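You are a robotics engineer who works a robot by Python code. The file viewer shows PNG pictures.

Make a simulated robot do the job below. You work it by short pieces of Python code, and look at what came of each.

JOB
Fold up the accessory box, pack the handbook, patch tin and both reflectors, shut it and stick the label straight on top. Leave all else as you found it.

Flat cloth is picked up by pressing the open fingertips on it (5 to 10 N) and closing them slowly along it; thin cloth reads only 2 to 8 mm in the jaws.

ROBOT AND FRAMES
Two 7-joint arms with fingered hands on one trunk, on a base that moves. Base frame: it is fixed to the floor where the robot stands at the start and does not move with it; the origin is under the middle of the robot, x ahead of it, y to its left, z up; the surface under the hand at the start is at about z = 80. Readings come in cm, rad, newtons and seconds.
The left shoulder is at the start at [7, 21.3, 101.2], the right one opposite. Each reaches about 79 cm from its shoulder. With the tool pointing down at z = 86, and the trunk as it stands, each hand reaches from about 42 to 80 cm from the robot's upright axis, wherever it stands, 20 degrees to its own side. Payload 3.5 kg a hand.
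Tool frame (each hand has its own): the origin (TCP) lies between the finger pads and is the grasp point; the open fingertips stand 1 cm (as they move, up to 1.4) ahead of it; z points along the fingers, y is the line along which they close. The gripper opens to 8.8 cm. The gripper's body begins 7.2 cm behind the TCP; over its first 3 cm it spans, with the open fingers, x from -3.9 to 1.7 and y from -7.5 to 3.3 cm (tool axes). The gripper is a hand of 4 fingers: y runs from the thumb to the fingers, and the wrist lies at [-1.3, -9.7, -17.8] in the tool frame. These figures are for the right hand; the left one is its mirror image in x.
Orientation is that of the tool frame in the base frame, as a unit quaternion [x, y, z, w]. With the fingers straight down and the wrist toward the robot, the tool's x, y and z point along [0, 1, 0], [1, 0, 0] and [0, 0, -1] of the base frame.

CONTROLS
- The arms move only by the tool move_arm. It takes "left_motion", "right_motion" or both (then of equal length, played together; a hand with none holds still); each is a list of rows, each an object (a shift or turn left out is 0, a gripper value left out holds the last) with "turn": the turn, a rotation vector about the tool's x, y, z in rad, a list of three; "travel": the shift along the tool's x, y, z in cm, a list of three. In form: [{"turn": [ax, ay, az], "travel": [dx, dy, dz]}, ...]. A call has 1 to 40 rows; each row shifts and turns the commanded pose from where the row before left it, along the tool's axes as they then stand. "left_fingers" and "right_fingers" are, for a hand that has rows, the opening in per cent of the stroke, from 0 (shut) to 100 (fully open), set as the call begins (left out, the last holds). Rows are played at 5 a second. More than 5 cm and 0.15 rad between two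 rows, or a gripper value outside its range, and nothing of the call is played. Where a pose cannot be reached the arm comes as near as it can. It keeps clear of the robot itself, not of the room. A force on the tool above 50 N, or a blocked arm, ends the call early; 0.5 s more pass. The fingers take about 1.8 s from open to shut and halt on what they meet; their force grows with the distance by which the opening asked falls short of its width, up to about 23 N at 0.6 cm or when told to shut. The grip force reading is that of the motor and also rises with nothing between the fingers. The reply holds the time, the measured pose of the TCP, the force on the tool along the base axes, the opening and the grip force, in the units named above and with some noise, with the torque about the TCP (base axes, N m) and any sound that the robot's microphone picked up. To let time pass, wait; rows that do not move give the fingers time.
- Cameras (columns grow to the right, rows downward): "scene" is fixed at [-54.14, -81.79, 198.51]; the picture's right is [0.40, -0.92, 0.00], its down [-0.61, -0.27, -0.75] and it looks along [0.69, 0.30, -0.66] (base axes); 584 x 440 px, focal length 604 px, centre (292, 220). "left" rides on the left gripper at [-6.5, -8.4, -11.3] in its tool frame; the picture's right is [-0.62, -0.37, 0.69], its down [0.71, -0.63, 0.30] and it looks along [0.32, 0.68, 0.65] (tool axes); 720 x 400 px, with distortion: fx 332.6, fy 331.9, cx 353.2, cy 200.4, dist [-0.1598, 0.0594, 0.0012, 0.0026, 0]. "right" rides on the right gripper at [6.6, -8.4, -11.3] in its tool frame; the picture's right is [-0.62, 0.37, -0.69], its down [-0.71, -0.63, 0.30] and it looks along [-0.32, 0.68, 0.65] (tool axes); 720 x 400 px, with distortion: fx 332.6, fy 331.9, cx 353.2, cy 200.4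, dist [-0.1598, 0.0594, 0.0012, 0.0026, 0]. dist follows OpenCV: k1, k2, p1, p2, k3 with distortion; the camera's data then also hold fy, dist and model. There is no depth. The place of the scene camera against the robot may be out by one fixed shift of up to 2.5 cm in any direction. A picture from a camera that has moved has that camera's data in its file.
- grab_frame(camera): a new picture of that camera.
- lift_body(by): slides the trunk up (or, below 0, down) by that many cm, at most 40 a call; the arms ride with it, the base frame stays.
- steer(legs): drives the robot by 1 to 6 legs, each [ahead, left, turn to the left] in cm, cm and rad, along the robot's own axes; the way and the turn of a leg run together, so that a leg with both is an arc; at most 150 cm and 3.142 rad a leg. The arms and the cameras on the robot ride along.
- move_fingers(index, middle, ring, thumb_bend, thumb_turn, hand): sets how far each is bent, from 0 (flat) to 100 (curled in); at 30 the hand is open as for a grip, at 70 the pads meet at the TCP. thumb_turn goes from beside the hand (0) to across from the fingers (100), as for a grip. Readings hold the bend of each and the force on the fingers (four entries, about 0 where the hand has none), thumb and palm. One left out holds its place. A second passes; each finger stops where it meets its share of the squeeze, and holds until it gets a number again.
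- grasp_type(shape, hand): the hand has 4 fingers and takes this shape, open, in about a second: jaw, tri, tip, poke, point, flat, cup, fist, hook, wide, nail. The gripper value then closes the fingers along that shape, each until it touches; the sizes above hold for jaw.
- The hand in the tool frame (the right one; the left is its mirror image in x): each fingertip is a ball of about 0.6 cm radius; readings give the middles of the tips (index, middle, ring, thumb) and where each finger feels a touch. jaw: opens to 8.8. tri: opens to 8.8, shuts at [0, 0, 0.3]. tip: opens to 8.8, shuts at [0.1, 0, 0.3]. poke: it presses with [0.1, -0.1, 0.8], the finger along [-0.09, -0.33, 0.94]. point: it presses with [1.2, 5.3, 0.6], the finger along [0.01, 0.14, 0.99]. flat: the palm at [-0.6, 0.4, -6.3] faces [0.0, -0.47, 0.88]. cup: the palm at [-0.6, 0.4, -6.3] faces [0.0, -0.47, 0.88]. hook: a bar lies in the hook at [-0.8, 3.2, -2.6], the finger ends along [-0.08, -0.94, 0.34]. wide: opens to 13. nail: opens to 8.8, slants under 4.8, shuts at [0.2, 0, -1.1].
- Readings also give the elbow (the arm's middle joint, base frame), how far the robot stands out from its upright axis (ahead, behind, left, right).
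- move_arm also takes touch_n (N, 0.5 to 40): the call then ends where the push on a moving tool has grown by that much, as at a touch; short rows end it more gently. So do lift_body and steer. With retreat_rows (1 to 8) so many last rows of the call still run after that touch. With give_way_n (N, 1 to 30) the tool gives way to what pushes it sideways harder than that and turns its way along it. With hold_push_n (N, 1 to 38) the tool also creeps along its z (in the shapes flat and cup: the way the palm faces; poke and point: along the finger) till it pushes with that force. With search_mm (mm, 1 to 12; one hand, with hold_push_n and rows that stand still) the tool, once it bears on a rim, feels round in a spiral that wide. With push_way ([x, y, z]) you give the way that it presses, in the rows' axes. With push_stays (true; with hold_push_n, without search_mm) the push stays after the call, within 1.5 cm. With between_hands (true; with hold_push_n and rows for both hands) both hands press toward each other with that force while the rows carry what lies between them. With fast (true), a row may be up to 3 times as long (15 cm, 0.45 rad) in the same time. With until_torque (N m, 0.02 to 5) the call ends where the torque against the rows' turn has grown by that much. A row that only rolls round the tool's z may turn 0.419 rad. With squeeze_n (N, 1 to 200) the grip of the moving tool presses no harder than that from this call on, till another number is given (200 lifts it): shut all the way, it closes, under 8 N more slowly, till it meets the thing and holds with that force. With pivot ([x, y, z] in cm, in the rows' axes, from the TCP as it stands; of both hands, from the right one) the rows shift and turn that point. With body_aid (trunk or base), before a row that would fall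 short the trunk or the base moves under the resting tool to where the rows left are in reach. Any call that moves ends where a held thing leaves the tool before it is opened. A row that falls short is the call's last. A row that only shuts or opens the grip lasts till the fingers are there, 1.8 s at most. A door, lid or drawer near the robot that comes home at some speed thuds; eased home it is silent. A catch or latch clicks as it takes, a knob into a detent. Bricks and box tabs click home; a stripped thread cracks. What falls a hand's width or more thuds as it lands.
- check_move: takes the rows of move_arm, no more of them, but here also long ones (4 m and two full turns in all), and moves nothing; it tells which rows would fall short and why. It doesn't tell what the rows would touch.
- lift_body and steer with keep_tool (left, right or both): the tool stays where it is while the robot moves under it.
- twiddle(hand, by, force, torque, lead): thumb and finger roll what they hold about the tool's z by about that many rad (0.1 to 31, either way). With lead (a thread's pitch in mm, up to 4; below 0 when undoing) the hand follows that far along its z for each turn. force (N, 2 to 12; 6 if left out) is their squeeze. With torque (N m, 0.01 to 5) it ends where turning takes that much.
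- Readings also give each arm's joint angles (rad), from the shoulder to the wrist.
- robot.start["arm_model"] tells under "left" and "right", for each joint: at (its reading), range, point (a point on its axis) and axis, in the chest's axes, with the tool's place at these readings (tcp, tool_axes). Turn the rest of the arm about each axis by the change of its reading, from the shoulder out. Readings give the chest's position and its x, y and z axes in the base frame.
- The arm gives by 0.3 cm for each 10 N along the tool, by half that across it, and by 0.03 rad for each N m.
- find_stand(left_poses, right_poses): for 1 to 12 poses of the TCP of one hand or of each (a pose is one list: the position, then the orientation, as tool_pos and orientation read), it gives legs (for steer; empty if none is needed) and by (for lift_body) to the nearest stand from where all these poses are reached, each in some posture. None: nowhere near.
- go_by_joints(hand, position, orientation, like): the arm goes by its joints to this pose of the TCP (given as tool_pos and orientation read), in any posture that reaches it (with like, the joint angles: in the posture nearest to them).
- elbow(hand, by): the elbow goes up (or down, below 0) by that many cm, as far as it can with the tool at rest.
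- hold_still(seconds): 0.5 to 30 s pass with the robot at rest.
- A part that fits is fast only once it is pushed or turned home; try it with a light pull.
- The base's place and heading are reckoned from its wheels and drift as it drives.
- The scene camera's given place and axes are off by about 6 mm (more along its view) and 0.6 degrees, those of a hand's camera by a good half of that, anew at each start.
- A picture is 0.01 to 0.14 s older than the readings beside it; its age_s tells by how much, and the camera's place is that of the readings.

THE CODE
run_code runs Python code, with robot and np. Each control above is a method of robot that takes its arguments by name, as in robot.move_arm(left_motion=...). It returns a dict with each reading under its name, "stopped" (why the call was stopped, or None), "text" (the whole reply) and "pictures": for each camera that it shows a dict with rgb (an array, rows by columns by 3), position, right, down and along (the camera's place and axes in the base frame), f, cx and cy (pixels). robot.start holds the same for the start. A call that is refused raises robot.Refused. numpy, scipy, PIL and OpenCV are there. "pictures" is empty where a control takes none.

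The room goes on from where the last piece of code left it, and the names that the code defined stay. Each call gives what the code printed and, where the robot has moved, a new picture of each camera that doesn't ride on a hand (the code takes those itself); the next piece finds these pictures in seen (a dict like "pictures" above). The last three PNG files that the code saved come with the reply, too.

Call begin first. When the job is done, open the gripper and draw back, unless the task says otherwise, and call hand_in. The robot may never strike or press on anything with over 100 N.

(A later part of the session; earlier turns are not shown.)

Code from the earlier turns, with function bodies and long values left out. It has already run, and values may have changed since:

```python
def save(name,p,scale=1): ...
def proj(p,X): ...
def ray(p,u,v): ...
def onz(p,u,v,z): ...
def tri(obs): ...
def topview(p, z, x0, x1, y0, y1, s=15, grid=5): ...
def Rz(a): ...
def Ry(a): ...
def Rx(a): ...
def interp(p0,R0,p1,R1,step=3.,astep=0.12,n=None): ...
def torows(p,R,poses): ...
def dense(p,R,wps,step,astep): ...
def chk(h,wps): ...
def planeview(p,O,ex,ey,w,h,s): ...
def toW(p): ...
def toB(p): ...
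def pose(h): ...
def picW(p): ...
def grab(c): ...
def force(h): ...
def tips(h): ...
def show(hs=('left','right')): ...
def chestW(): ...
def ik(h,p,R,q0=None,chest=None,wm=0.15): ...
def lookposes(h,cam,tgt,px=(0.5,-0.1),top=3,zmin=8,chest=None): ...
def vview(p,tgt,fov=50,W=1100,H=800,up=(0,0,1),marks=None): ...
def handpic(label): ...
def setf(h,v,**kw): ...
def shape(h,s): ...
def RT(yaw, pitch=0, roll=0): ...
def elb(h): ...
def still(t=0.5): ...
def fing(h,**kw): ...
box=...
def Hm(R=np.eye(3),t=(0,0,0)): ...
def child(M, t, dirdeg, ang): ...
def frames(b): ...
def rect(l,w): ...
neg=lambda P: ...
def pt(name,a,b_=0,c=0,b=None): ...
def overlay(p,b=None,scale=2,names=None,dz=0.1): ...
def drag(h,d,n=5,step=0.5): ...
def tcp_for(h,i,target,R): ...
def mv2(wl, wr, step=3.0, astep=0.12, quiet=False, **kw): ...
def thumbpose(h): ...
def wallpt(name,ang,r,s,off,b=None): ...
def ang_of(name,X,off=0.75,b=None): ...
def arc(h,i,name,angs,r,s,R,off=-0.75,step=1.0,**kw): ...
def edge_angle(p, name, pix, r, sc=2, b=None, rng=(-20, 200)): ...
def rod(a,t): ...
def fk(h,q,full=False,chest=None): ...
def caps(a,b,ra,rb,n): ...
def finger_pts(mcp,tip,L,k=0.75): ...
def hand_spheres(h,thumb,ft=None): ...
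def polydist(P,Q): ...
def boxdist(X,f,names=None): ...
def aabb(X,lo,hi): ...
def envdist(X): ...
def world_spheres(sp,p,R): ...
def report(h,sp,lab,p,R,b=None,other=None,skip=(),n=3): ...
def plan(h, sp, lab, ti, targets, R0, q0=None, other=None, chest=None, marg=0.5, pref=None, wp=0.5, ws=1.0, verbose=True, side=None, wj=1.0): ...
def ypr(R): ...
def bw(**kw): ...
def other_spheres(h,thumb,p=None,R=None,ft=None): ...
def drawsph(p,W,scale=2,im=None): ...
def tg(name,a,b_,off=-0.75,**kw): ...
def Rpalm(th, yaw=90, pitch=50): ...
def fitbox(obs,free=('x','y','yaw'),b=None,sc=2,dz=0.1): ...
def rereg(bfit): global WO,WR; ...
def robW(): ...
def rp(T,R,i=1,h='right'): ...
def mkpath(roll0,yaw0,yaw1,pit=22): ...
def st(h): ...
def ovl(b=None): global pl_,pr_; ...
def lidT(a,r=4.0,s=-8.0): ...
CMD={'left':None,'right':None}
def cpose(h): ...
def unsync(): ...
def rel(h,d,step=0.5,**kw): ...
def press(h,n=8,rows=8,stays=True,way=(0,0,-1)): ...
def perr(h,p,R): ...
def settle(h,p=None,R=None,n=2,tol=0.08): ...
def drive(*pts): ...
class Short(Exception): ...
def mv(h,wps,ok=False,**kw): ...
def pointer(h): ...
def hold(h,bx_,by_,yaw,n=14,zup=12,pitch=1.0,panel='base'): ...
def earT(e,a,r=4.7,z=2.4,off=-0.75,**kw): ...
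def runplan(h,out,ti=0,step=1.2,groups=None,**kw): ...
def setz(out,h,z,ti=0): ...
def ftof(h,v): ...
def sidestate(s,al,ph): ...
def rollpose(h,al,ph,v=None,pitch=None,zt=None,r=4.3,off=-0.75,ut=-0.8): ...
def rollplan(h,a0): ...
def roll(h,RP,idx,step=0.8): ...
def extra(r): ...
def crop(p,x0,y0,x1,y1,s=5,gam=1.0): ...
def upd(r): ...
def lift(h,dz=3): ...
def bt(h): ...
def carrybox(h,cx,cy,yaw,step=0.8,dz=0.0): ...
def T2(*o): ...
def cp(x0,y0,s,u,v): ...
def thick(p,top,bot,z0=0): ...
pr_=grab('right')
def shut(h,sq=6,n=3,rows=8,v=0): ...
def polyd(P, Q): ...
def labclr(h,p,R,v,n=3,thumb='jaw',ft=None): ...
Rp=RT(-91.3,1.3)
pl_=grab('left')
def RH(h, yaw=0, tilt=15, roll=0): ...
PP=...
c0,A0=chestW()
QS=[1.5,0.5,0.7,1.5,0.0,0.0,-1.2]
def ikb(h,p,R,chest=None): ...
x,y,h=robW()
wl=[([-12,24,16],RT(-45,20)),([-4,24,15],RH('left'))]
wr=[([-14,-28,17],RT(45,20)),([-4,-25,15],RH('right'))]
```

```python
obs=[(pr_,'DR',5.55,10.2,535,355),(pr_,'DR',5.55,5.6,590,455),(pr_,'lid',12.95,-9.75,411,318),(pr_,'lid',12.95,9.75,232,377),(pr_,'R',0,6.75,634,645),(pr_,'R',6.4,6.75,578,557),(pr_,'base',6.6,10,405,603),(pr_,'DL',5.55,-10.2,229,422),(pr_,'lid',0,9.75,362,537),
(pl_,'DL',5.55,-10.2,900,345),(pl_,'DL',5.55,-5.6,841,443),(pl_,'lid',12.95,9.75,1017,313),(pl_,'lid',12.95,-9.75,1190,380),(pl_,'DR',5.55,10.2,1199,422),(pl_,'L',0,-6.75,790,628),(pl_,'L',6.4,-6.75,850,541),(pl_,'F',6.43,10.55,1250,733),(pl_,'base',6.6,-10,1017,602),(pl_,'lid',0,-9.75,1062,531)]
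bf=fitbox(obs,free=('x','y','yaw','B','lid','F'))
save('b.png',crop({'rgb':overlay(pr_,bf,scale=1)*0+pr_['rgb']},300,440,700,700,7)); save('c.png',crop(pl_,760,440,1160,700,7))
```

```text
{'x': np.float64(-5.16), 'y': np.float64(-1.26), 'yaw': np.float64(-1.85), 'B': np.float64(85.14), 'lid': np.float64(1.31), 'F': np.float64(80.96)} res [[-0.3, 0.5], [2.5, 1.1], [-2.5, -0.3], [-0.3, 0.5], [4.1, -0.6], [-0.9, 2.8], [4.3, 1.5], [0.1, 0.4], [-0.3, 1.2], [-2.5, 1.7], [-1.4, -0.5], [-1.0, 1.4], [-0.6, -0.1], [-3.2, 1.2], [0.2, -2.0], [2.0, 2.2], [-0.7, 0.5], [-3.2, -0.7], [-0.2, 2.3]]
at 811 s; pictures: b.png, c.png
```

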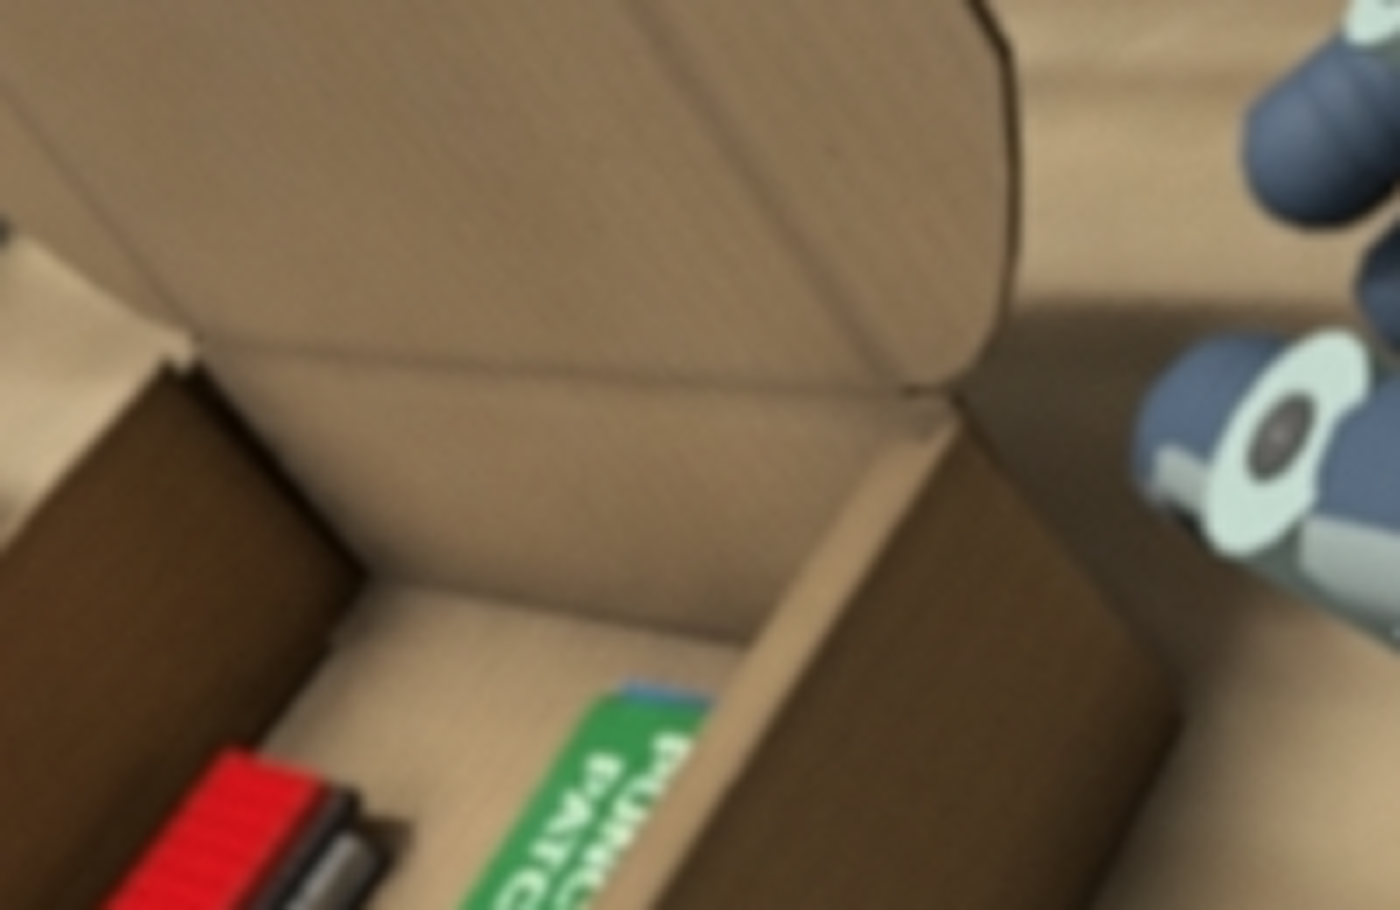

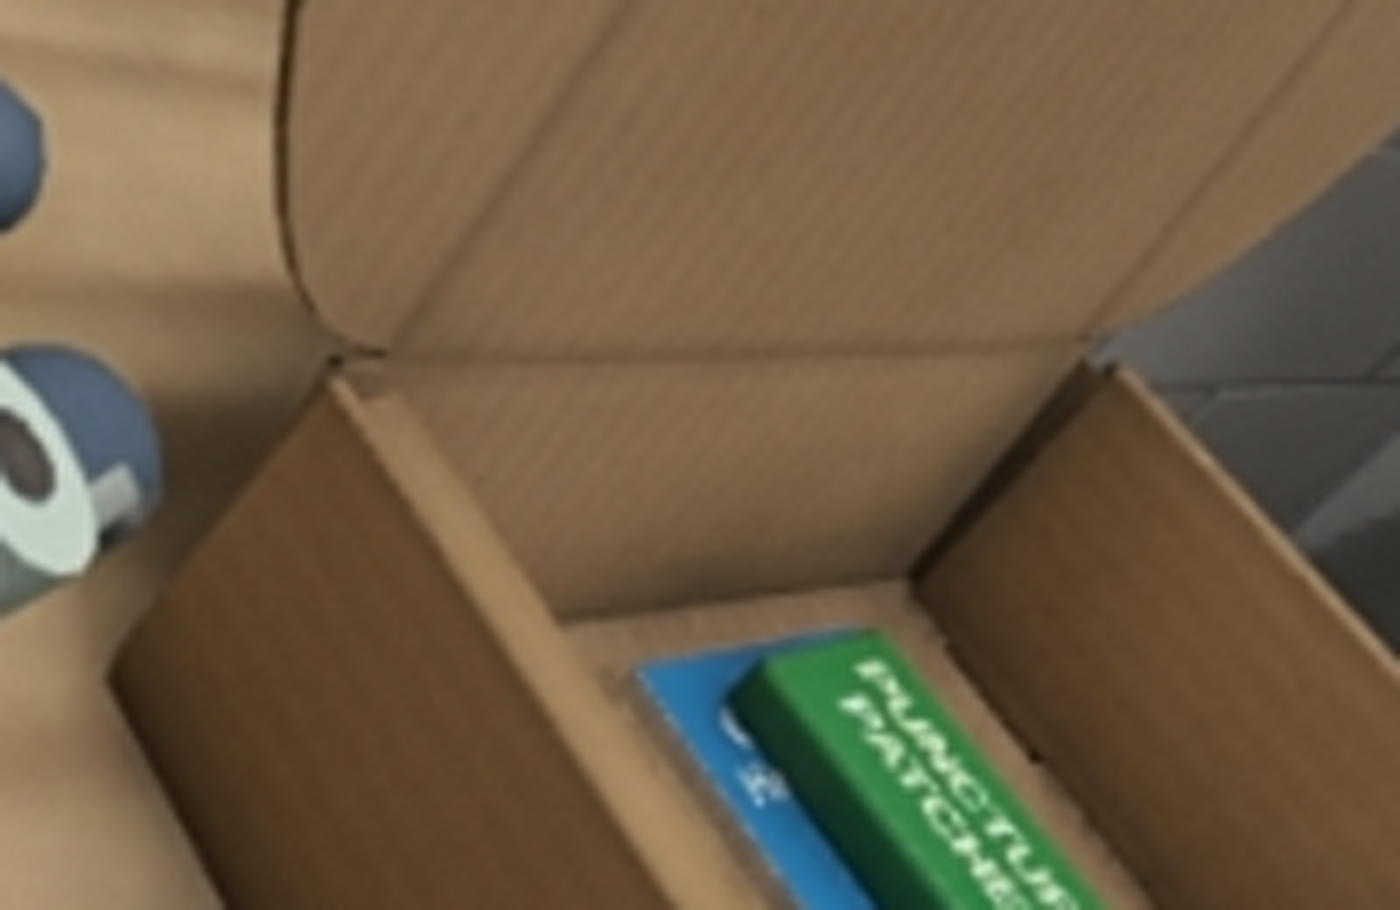

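```python
box.update(bf); box['F']=83
PROF={0:(85,1.3),10:(89,2),20:(90,8),30:(90,14),45:(90,13),60:(90,9),75:(88,5),90:(86,2),105:(85,0),115:(85,-2),125:(85,-4),135:(85,-6)}
def flappose(h,d,r=3.8,s=4.7,off=0.75,v=65,yaw=None,tilt=12,prof=None):
    nm='DR' if h=='right' else 'DL'; sg=1 if h=='right' else -1
    ks=sorted(PROF); B_,l_=prof or [np.interp(d,ks,[PROF[k][i] for k in ks]) for i in (0,1)]
    b=bw(**{nm:d,'B':B_,'lid':l_}); f=frames(b)[nm]
    R=RH(h,np.interp(d,[0,60,125],[-8,0,12]) if yaw is None else yaw,tilt); ft=ftof(h,v)
    p=(f@[r,sg*s,-off,1])[:3]-R@ft[2]
    loc=(np.c_[p+ft@R.T,np.ones(4)]@np.linalg.inv(f).T)[:,:3]
    p=p+f[:3,2]*(-off-loc[:3,2].max())
    loc=(np.c_[p+ft@R.T,np.ones(4)]@np.linalg.inv(f).T)[:,:3]
    return p,R,b,loc
HL=(np.array([-6.2,-4.2,3.2]),RT(-50,1))
othL=other_spheres('left','jaw',p=HL[0],R=HL[1],ft=ftof('left',0))
sp,lab=hand_spheres('right','jaw',ft=ftof('right',65))
spL,labL=hand_spheres('left','jaw',ft=ftof('left',0))
for d in (0,10,20,30,45,60,75,90,105,115,125):
    p,R,b,loc=flappose('right',d)
    q,e,m=ik('right',p,R)
    print(d,np.round(p,1),loc[:3].round(1).tolist(),'m %.2f'%m,report('right',sp,lab,p,R,b=b,other=othL,n=8),'| L:',report('left',spL,labL,*HL,b=b,n=2))
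```

```text
0 [ -0.4 -15.   13.5] [[2.8, 7.4, -0.8], [3.2, 6.1, -0.9], [3.8, 4.7, -1.1]] m 0.81 t0/DR 0.0 t1/DR 0.1 t2/DR 0.4 f0/DR 0.4 f1/DR 1.0 f2/DR 1.0 t0/lid 2.2 t1/lid 2.5 | L: t1/base 1.9 t3/base 2.0
10 [ -2.  -15.   13.6] [[2.8, 7.4, -0.8], [3.2, 6.1, -0.8], [3.8, 4.7, -1.0]] m 0.89 t0/DR 0.0 t1/DR 0.1 t2/DR 0.3 f0/DR 0.6 f1/DR 1.0 f2/DR 1.0 t0/lid 2.2 t1/lid 2.6 | L: t1/base 1.9 t3/base 2.0
20 [ -3.5 -14.8  13.5] [[2.8, 7.4, -0.8], [3.2, 6.1, -0.8], [3.8, 4.7, -0.9]] m 0.89 t1/DR 0.0 t0/DR 0.1 t2/DR 0.2 f0/DR 0.8 f1/DR 1.0 f2/DR 1.0 t0/lid 2.2 t1/lid 2.5 | L: t1/base 1.9 t3/base 2.0
30 [ -4.6 -14.5  13.2] [[2.7, 7.4, -0.9], [3.1, 6.1, -0.8], [3.8, 4.7, -0.9]] m 0.89 t1/DR 0.0 t0/DR 0.1 t2/DR 0.1 f0/DR 0.9 f1/DR 1.1 f2/DR 1.1 t0/lid 2.1 t1/lid 2.5 | L: t1/base 1.9 t3/base 2.0
45 [ -5.3 -14.1  13. ] [[2.7, 7.4, -0.7], [3.2, 6.1, -0.8], [3.8, 4.7, -1.1]] m 0.89 t0/DR 0.0 t1/DR 0.1 t2/DR 0.4 f0/DR 1.0 f1/DR 1.1 f2/DR 1.4 t0/lid 2.1 t1/lid 2.5 | L: t1/base 1.9 t3/base 2.0
60 [ -5.6 -13.6  13.1] [[3.0, 7.4, -0.8], [3.3, 6.1, -0.9], [3.8, 4.7, -1.4]] m 0.88 t0/DR 0.0 t1/DR 0.2 t2/DR 0.7 f0/DR 1.0 f1/DR 1.2 f2/DR 1.7 t0/lid 2.3 t1/lid 2.7 | L: t1/base 1.9 t3/base 2.0
75 [ -5.5 -13.   13.4] [[3.4, 7.4, -0.8], [3.6, 6.1, -1.1], [3.8, 4.7, -1.7]] m 0.88 t0/DR 0.0 t1/DR 0.3 t2/DR 1.0 f0/DR 1.1 f1/DR 1.2 f2/DR 2.0 t0/lid 2.7 f1/lid 2.9 | L: t1/base 1.9 t3/base 2.0
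90 [ -5.4 -11.9  13.7] [[3.8, 7.4, -0.8], [3.8, 6.1, -1.1], [3.8, 4.7, -1.8]] m 0.88 t0/DR 0.0 t1/DR 0.4 t2/DR 1.0 f0/DR 1.0 f1/DR 1.2 f2/DR 2.0 f1/lid 3.0 t0/lid 3.2 | L: t1/base 1.9 t3/base 2.0
105 [ -5.3 -10.7  13.9] [[4.2, 7.4, -0.7], [4.1, 6.1, -1.1], [3.8, 4.7, -1.7]] m 0.87 t0/DR 0.0 t1/DR 0.3 t2/DR 1.0 f1/DR 1.0 f0/DR 1.0 f2/DR 1.8 f1/lid 2.9 f2/lid 3.4 | L: t1/base 1.9 t3/base 2.0
115 [-5.  -9.7 14. ] [[4.4, 7.4, -0.8], [4.2, 6.1, -1.0], [3.8, 4.7, -1.6]] m 0.86 t0/DR 0.0 t1/DR 0.3 f1/DR 0.8 t2/DR 0.8 f0/DR 0.9 f2/DR 1.6 f1/lid 2.9 f2/lid 3.2 | L: t1/base 1.9 t3/base 2.0
125 [-4.6 -8.8 14.1] [[4.6, 7.4, -0.8], [4.3, 6.1, -1.0], [3.8, 4.7, -1.4]] m 0.86 t0/DR 0.0 t1/DR 0.2 f1/DR 0.6 t2/DR 0.7 f0/DR 0.9 f2/DR 1.3 f1/lid 2.7 t3/other 2.7 | L: t1/base 1.9 t3/base 2.0
at 811 s; pictures: none, as the robot has not moved
```

```python
def flappose(h,d,r=3.95,s=5.1,off=0.75,v=65,yaw=None,tilt=2,prof=None):
    nm='DR' if h=='right' else 'DL'; sg=1 if h=='right' else -1
    ks=sorted(PROF); B_,l_=prof or [np.interp(d,ks,[PROF[k][i] for k in ks]) for i in (0,1)]
    b=bw(**{nm:d,'B':B_,'lid':l_}); f=frames(b)[nm]
    R=RH(h,np.interp(d,[0,60,125],[-8,0,12]) if yaw is None else yaw,tilt); ft=ftof(h,v)
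    p=(f@[r,sg*s,-off,1])[:3]-R@ft[2]
    L=lambda p:(np.c_[p+ft@R.T,np.ones(4)]@np.linalg.inv(f).T)[:,:3]
    loc=L(p); p=p+f[:3,2]*(-off-loc[:3,2].max())+f[:3,0]*(r-loc[1,0])
    return p,R,b,L(p)
for d in (0,10,20,30,45,60,75,90,105,115,125):
    p,R,b,loc=flappose('right',d)
    q,e,m=ik('right',p,R)
    print(d,np.round(p,1),loc[:3].round(1).tolist(),'m %.2f'%m,[s for s in report('right',sp,lab,p,R,b=b,other=othL,n=12).split('  ')][0][-75:])
setf('left',0,squeeze_n=200)
w=[([-10,20,17],RT(-60,25)),([-8,2,16],HL[1]),(HL[0]+[0,0,9],HL[1]),(HL[0]+[0,0,0.8],HL[1])]
print(chk('left',w).split('\n')[0])
mv('left',w[:3],quiet=True); mv('left',w[3:],step=1.5); settle('left'); print(tips('left'))
pl_=grab('left'); save('c.png',overlay(pl_)); save('a.png',topview(pl_,2.3,-14,4,-14,12,s=35,grid=2))
```

```text
0 [ -0.5 -15.9  13.9] [[3.8, 7.9, -0.7], [3.9, 6.6, -0.8], [4.3, 5.1, -1.0]] m 0.63 f1/DR 0.9 t0/lid 3.2 t1/lid 3.3 t2/lid 3.7 f1/lid 4.1 f0/lid 4.2 f2/lid 4.7
10 [ -2.2 -15.8  14. ] [[3.8, 8.0, -0.8], [3.9, 6.6, -0.7], [4.3, 5.1, -0.9]] m 0.81 f1/DR 1.0 t0/lid 3.2 t1/lid 3.3 t2/lid 3.7 f1/lid 4.0 f0/lid 4.2 f2/lid 4.6
20 [ -3.8 -15.7  13.9] [[3.8, 7.9, -0.9], [3.9, 6.6, -0.8], [4.4, 5.1, -0.8]] m 0.80 f1/DR 1.0 t0/lid 3.1 t1/lid 3.3 t2/lid 3.7 f1/lid 3.9 f0/lid 4.1 f2/lid 4.5
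30 [ -5.1 -15.4  13.5] [[3.7, 7.9, -1.0], [3.9, 6.6, -0.8], [4.4, 5.1, -0.7]] m 0.80  f0/DR 1.1 t0/lid 3.1 t1/lid 3.3 t2/lid 3.8 f1/lid 3.8 f0/lid 4.0 t3/DR 4.3
45 [ -6.  -14.8  13.4] [[3.6, 7.9, -0.9], [3.9, 6.6, -0.8], [4.4, 5.1, -0.9]] m 0.79  f2/DR 1.1 t0/lid 3.0 t1/lid 3.3 f1/lid 3.6 t2/lid 3.8 f0/lid 3.8 t3/DR 4.2
60 [ -6.3 -13.9  13.5] [[3.7, 7.9, -0.8], [4.0, 6.6, -0.8], [4.3, 5.1, -1.0]] m 0.79 f2/DR 1.3 t0/lid 3.0 t1/lid 3.3 f1/lid 3.3 f0/lid 3.6 t2/lid 3.7 f2/lid 4.1
75 [ -6.  -13.   13.8] [[3.8, 8.0, -0.8], [4.0, 6.6, -0.8], [4.1, 5.1, -1.2]] m 0.79 f2/DR 1.5 f1/lid 3.1 t0/lid 3.2 t1/lid 3.3 t2/lid 3.5 f0/lid 3.5 f2/lid 3.8
90 [ -5.5 -11.9  14.2] [[4.0, 8.0, -0.8], [4.0, 6.6, -0.9], [3.9, 5.1, -1.3]] m 0.79 f2/DR 1.5 f1/lid 2.9 t0/lid 3.3 t1/lid 3.3 t2/lid 3.3 f2/lid 3.4 f0/lid 3.5
105 [ -5.1 -10.6  14.3] [[4.1, 7.9, -0.8], [3.9, 6.6, -0.8], [3.7, 5.1, -1.2]] m 0.78 f2/DR 1.3 f1/lid 2.7 f2/lid 3.0 t2/lid 3.2 t1/lid 3.3 f0/lid 3.3 t0/lid 3.4
115 [-4.7 -9.8 14.4] [[4.1, 7.9, -0.8], [3.9, 6.6, -0.8], [3.6, 5.1, -1.1]] m 0.77 f2/DR 1.1 f1/lid 2.6 f2/lid 2.7 t2/lid 3.0 t1/lid 3.2 f0/lid 3.2 t0/lid 3.3
125 [-4.1 -9.  14.5] [[4.2, 7.9, -0.8], [4.0, 6.6, -0.8], [3.5, 5.1, -1.0]] m 0.77 /DR 0.9 f1/lid 2.2 f2/lid 2.4 t2/lid 2.7 t1/lid 2.9 t3/other 3.0 f0/lid 3.1
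every row is in reach
  left p [-6.24 -4.44  4.11] F [-1.15  0.55  0.4 ] w 0.0 ff [0.0, 0.1, 0.0, 0.0, 0.0, 0.1] j [ 1.77 -0.04  0.4   1.39 -0.07  0.1  -0.79]
[[-6.61 -4.75  3.79]
 [-5.63 -3.83  3.74]
 [-4.27 -3.02  4.1 ]
 [-6.22 -4.23  3.99]]
at 822 s; pictures: scene, c.png, a.png
```

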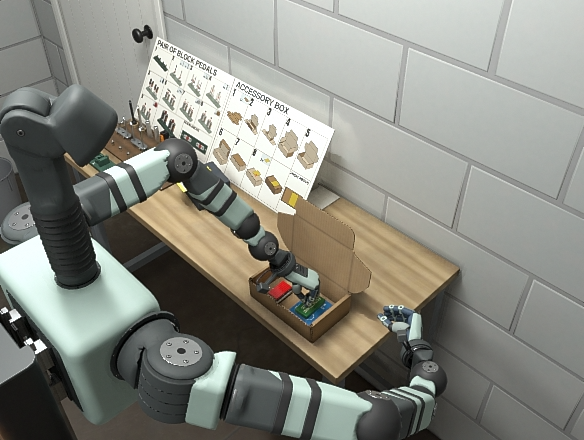

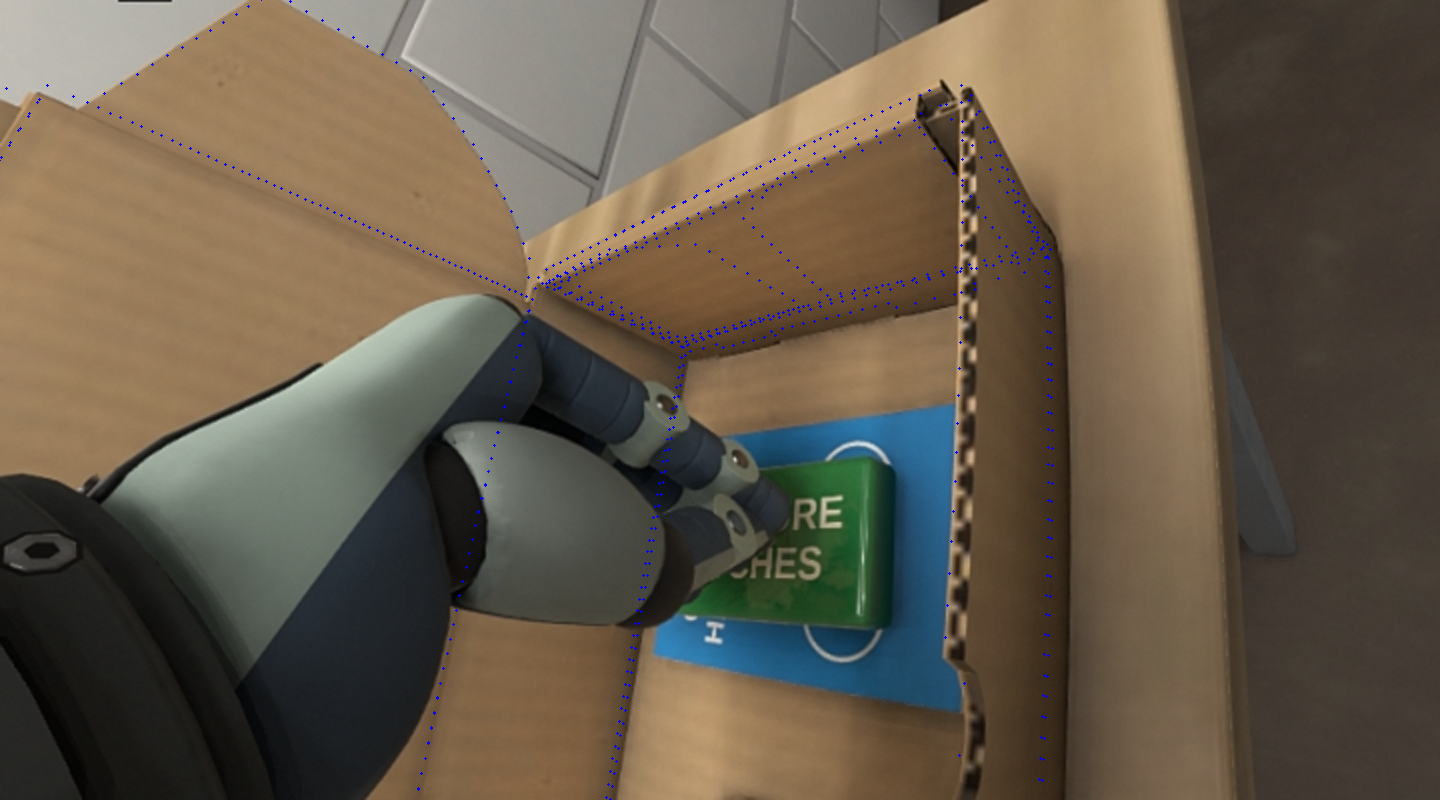

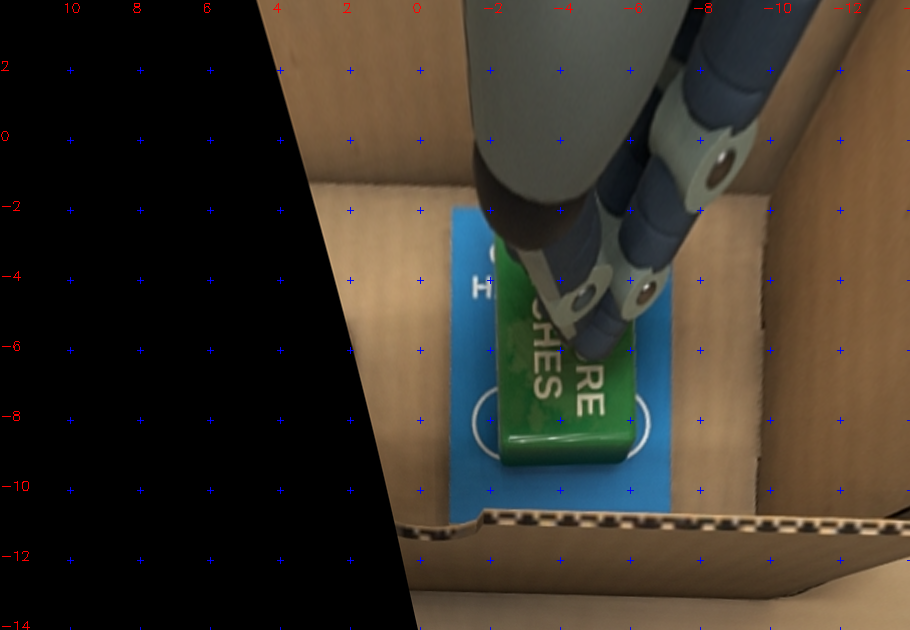

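```python
setf('left',6); press('left',16,rows=12); print(tips('left'))
def flap(h,ds,step=0.6,**kw):
    for d in ds:
        p,R,b,loc=flappose(h,d,**kw); mv(h,[(p,R)],step=step,astep=0.05,quiet=True); print(d,tips(h)[1],end=''); st(h)
    return b
p,R,b,_=flappose('right',0,off=2.5)
mv('right',[(p+[0,-6,0],R),(p,R)],step=1.5,fingers=65,quiet=True); settle('right')
b=flap('right',[0,10,20,30,45])
ovl(b)
```

```text
left p [-6.17 -4.3   3.42] F [-2.18  1.35 17.  ] w 0.43 ff [0.0, 0.0, 0.0, 0.1, 16.9, 0.0] j [ 1.74 -0.05  0.39  1.35 -0.08  0.1  -0.79]
[[-6.16 -5.37  3.1 ]
 [-4.95 -4.3   3.12]
 [-3.8  -3.47  3.44]
 [-6.77 -3.62  3.12]]
['right hand out of reach, approached as far as the arm can: row 5 (row 5: the arm is stretched; short by 0.6 cm and 0.017 rad)']
Traceback (most recent call last):
  File "code127", line 7, in <module>
    mv('right',[(p+[0,-6,0],R),(p,R)],step=1.5,fingers=65,quiet=True); settle('right')
    ~~^^^^^^^^^^^^^^^^^^^^^^^^^^^^^^^^^^^^^^^^^^^^^^^^^^^^^^^^^^^^^^^
  File "code51", line 6, in mv
    if not ok and 'touch_n' not in kw and (r['stopped'] or 'short' in r['text']): raise Short(str(r['stopped']))
                                                                                  ^^^^^^^^^^^^^^^^^^^^^^^^^^^^^^
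Short: None
at 827 s; pictures: scene
```

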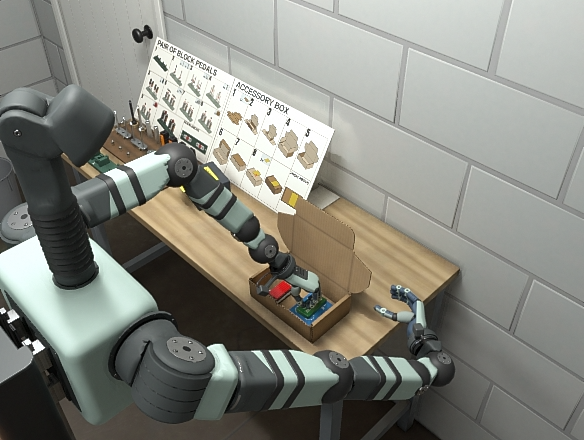

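```python
CMD['right']=None; show(['right'])
for yw in (0,4,8):
    p,R,b,_=flappose('right',0,off=1.8,yaw=yw); p0,R0,b0,_=flappose('right',0,yaw=yw)
    print(yw,ik('right',p+[0,-4,0],R),report('right',sp,lab,p0,R0,b=b0,n=6)); print(chk('right',[(p+[0,-4,0],R),(p,R),(p0,R0)]).split('\n')[0])
```

```text
right p [  0.55 -22.55  13.97] F [ 0.64 -0.62 -0.3 ] w 5.77 ff [0.0, 0.0, 0.0, 0.0, 0.1, 0.0] j [ 0.99  0.39  1.75  0.21 -0.22 -1.29 -0.35]
0 (array([ 0.96,  0.57,  1.49,  0.68, -0.61, -0.81, -0.07]), 0.0005344445172595094, 0.6463687974587117) t0/DR 0.0 t1/DR 0.1 t2/DR 0.2 f0/DR 0.3 f2/DR 0.7 f1/DR 0.8
every row is in reach
4 (array([ 0.99,  0.61,  1.37,  0.8 , -0.69, -0.63, -0.03]), 0.00027053343076931724, 0.769198246097253) t0/DR 0.0 t1/DR 0.1 f0/DR 0.2 t2/DR 0.2 f2/DR 0.6 f1/DR 0.8
every row is in reach
8 (array([ 0.95,  0.33,  0.38,  0.03, -1.26,  0.04,  0.92]), 0.32568283572113926, 2.389679495951036e-10) t0/DR 0.0 f0/DR 0.1 t1/DR 0.1 t2/DR 0.2 f2/DR 0.5 f1/DR 0.7
every row is in reach
at 827 s; pictures: scene
```

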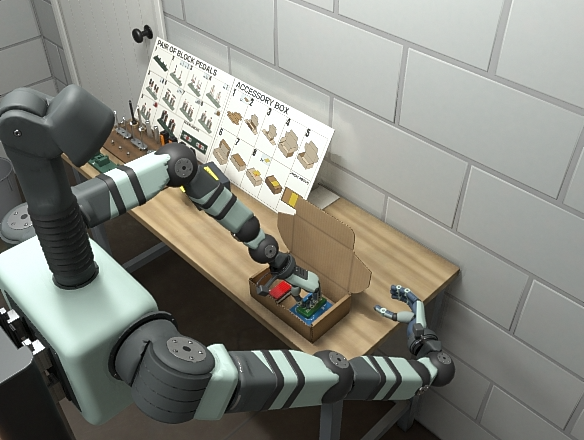

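```python
_fp=flappose
def flappose(h,d,yaw=None,**kw): return _fp(h,d,yaw=float(np.interp(d,[0,60,125],[1,2,12])) if yaw is None else yaw,**kw)
p,R,b,_=flappose('right',0,off=1.8)
mv('right',[(p+[0,-4,0],R),(p,R)],step=1.0,quiet=True); settle('right'); print(tips('right'))
b=flap('right',[0,10,20,30,45])
ovl(b)
```

```text
[[  4.07 -15.06  14.34]
 [  4.   -15.    12.98]
 [  4.13 -15.48  11.62]
 [ -2.96 -14.8   13.91]]
0 [  2.95 -15.15  13.01]   F [0.3  0.64 0.6 ] ff [0.0, 0.1, 0.0, 0.0, 0.0, 0.1] other [ 0.29 -0.22 16.  ] [8.3, 0.4, 0.0, 0.0, 9.0, 0.1]
10 [  1.36 -15.26  13.2 ]   F [ 0.32  0.01 -0.4 ] ff [0.2, 0.2, 0.3, 0.0, 0.0, 0.1] other [ 0.51 -0.24 15.9 ] [8.3, 0.4, 0.1, 0.1, 9.4, 0.1]
20 [ -0.28 -15.13  13.16]   F [ 1.67 -1.11  1.2 ] ff [0.0, 1.0, 0.9, 0.0, 0.0, 0.0] other [-0.85  0.02 16.9 ] [8.0, 0.5, 0.0, 0.0, 9.8, 0.0]
30 [ -1.57 -15.09  12.71]   F [3.16 0.06 1.1 ] ff [0.0, 0.9, 1.8, 0.0, 0.0, 0.0] other [-0.75 -0.27 15.5 ] [8.9, 0.6, 0.1, 0.0, 8.7, 0.0]
45 [ -2.58 -14.43  12.61]   F [ 2.49 -1.34  0.5 ] ff [0.0, 1.5, 1.2, 0.1, 0.0, 0.1] other [-0.19  0.25 16.5 ] [8.8, 0.6, 0.1, 0.0, 8.9, 0.0]
at 837 s; pictures: scene, b.png, c.png
```

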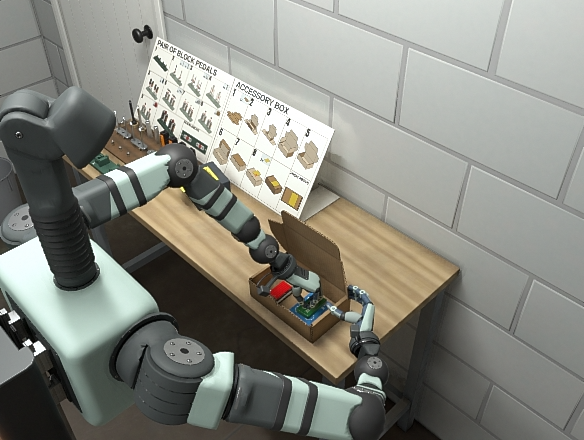

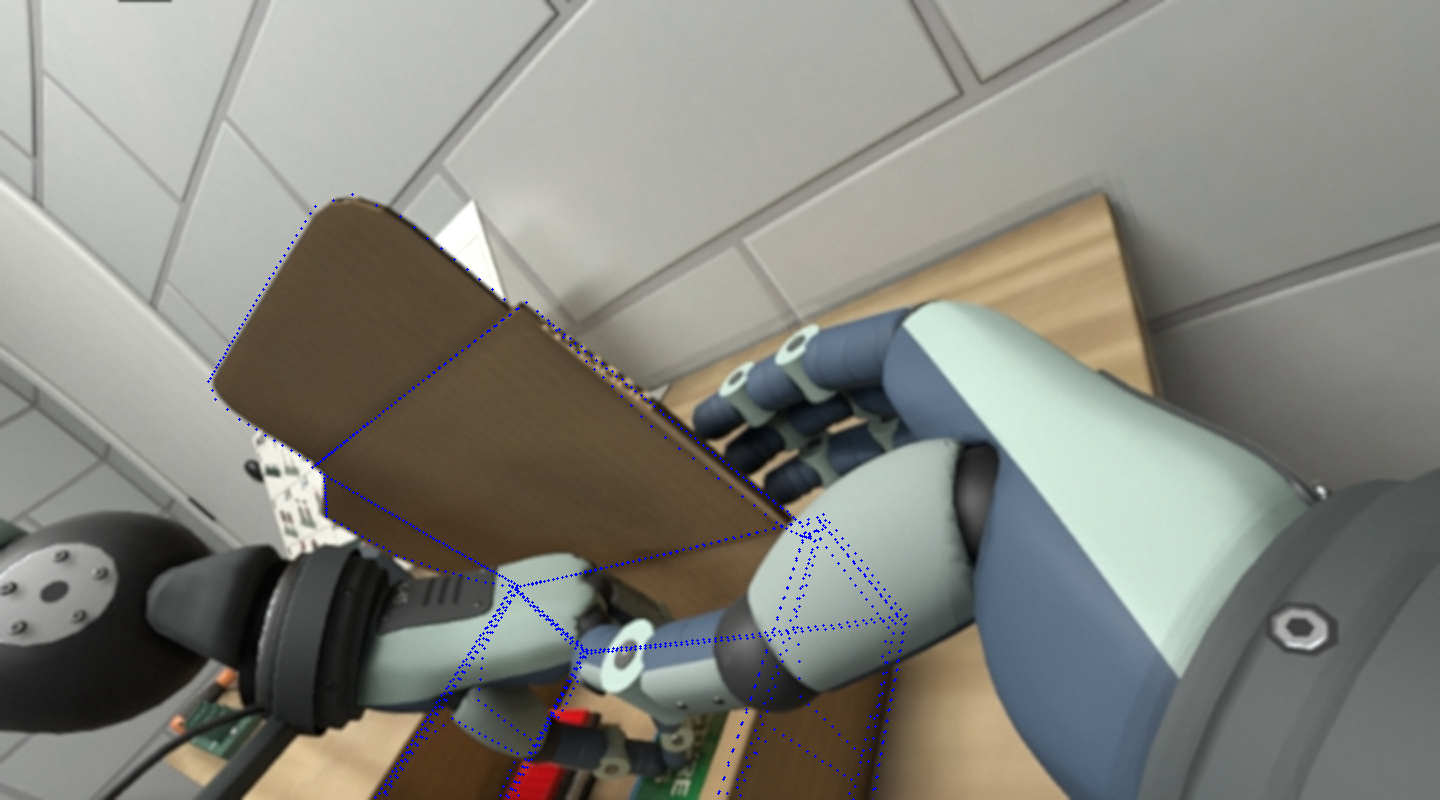

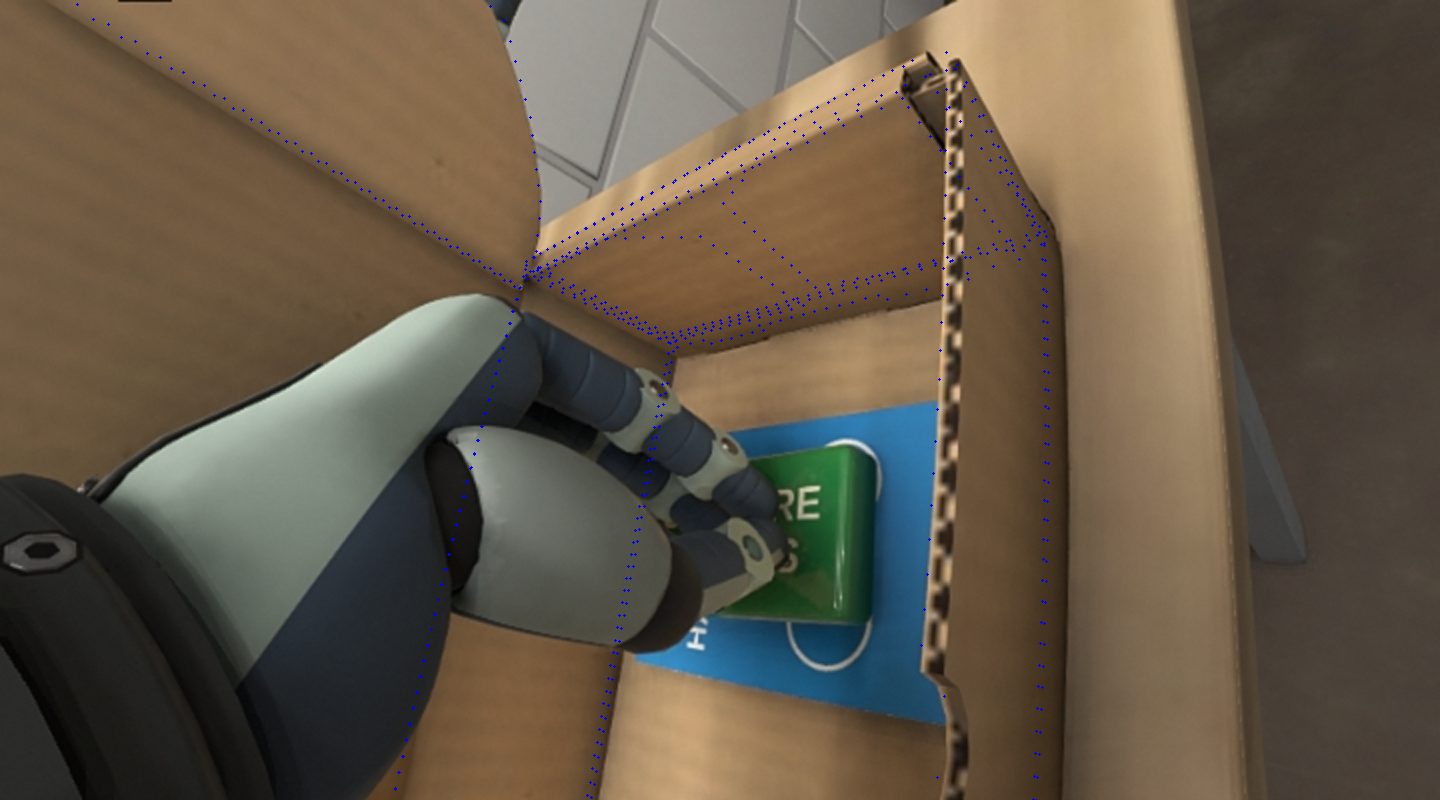

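```python
b=flap('right',[60,75,90,105])
ovl(b)
```

```text
60 [ -2.92 -13.81  12.65]   F [ 0.85 -3.31  0.9 ] ff [0.1, 2.9, 0.0, 0.0, 0.0, 0.1] other [-0.1   0.28 15.7 ] [8.6, 0.4, 0.0, 0.0, 8.9, 0.0]
75 [ -2.54 -13.05  13.1 ]   F [ 0.71 -2.61 -1.  ] ff [0.0, 2.9, 0.0, 0.0, 0.0, 0.0] other [-0.67  0.4  17.2 ] [8.6, 0.5, 0.0, 0.0, 9.0, 0.0]
90 [ -2.36 -12.    13.54]   F [-0.72 -2.16  0.3 ] ff [0.1, 2.2, 0.1, 0.0, 0.0, 0.1] other [ 0.52 -0.88 15.8 ] [8.6, 0.5, 0.0, 0.1, 8.4, 0.0]
105 [ -1.62 -11.16  13.58]   F [ 0.15 -2.81 -1.  ] ff [1.6, 1.0, 0.0, 0.1, 0.1, 0.1] other [-0.57 -0.2  15.7 ] [8.6, 0.6, 0.0, 0.1, 8.6, 0.1]
at 840 s; pictures: scene, b.png, c.png
```

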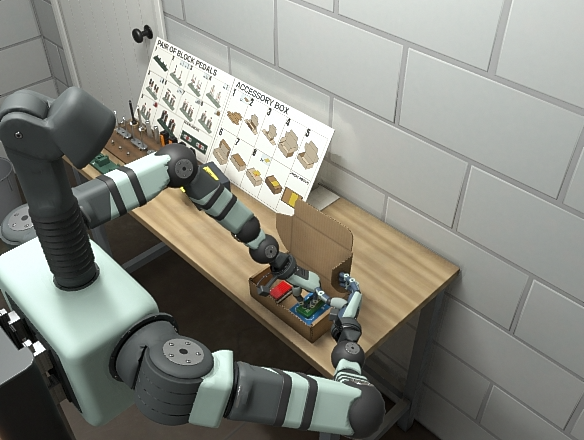

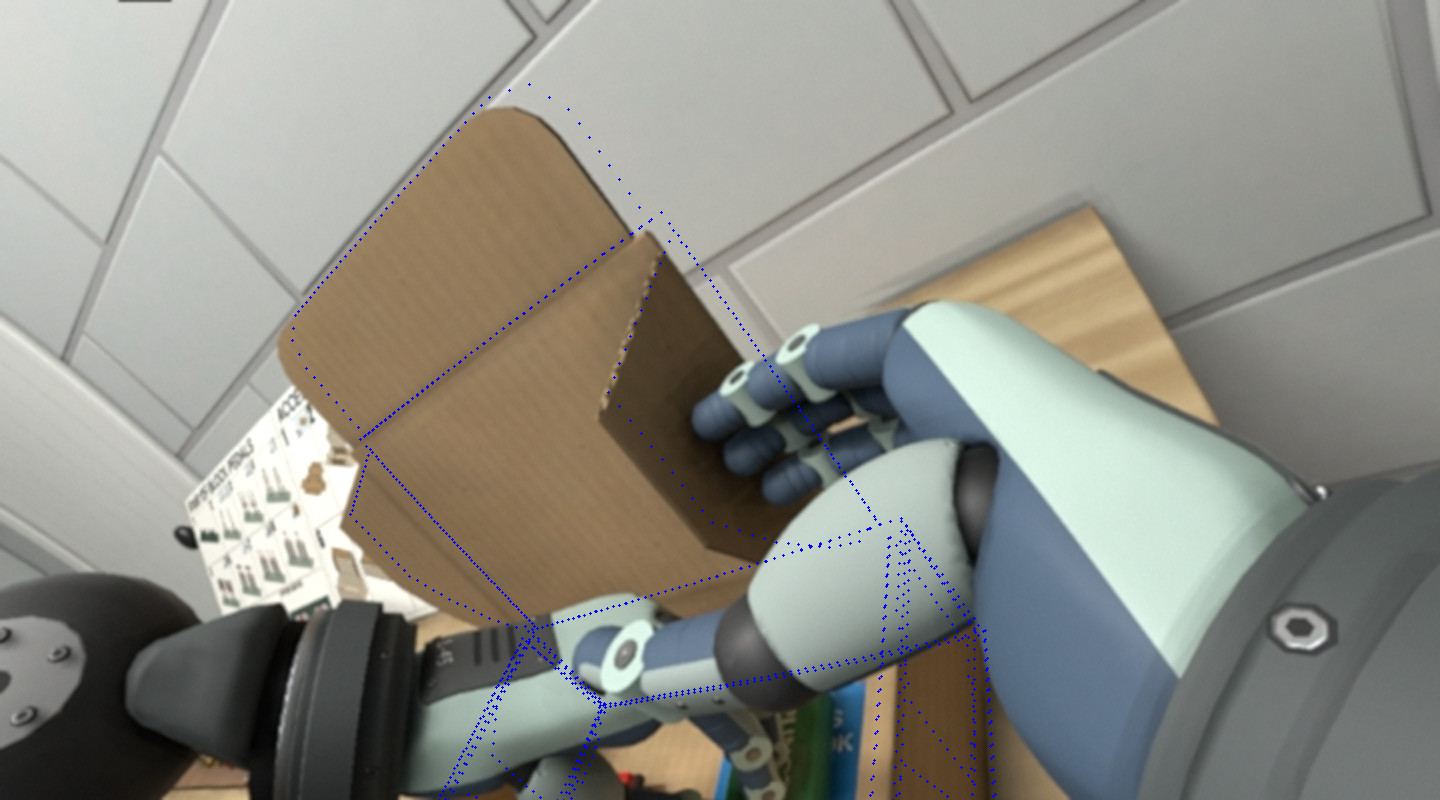

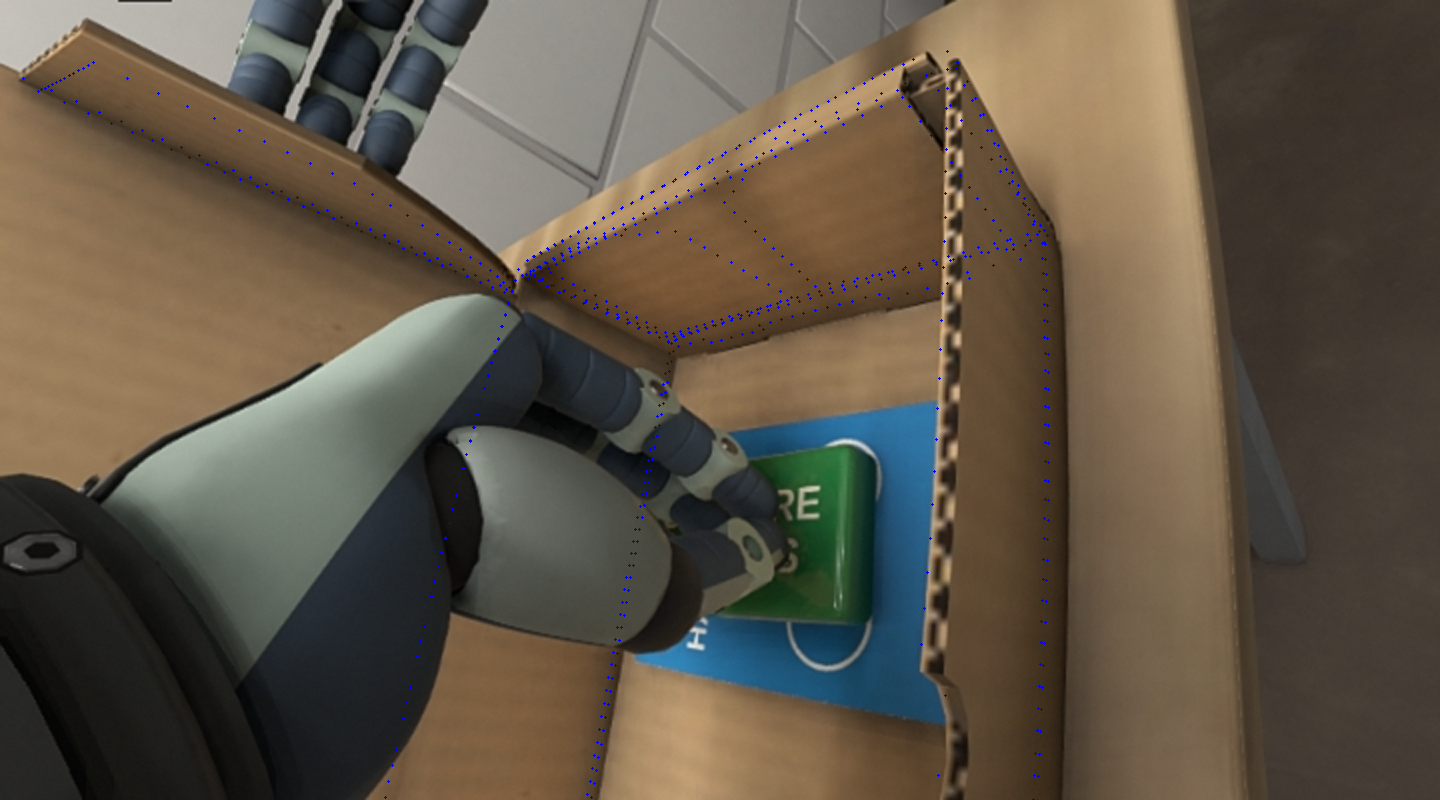

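```python
b=flap('right',[115,125,129])
ovl(b)
```

```text
115 [ -1.23 -10.41  13.74]   F [-0.96 -2.67  0.  ] ff [2.4, 0.0, 0.1, 0.0, 0.1, 0.0] other [ 0.46  0.8  15.4 ] [8.7, 0.6, 0.0, 0.0, 8.3, 0.0]
125 [-0.81 -9.56 13.79]   F [-0.25 -3.8   0.1 ] ff [2.1, 0.3, 0.0, 0.0, 0.0, 0.0] other [ 0.38  0.13 16.2 ] [8.7, 0.5, 0.0, 0.1, 8.8, 0.0]
129 [-0.62 -9.45 13.9 ]   F [-1.55 -1.93  0.4 ] ff [1.6, 0.9, 0.1, 0.1, 0.0, 0.1] other [ 0.16  1.33 16.4 ] [8.7, 0.6, 0.0, 0.1, 8.5, 0.1]
at 843 s; pictures: scene, b.png, c.png
```

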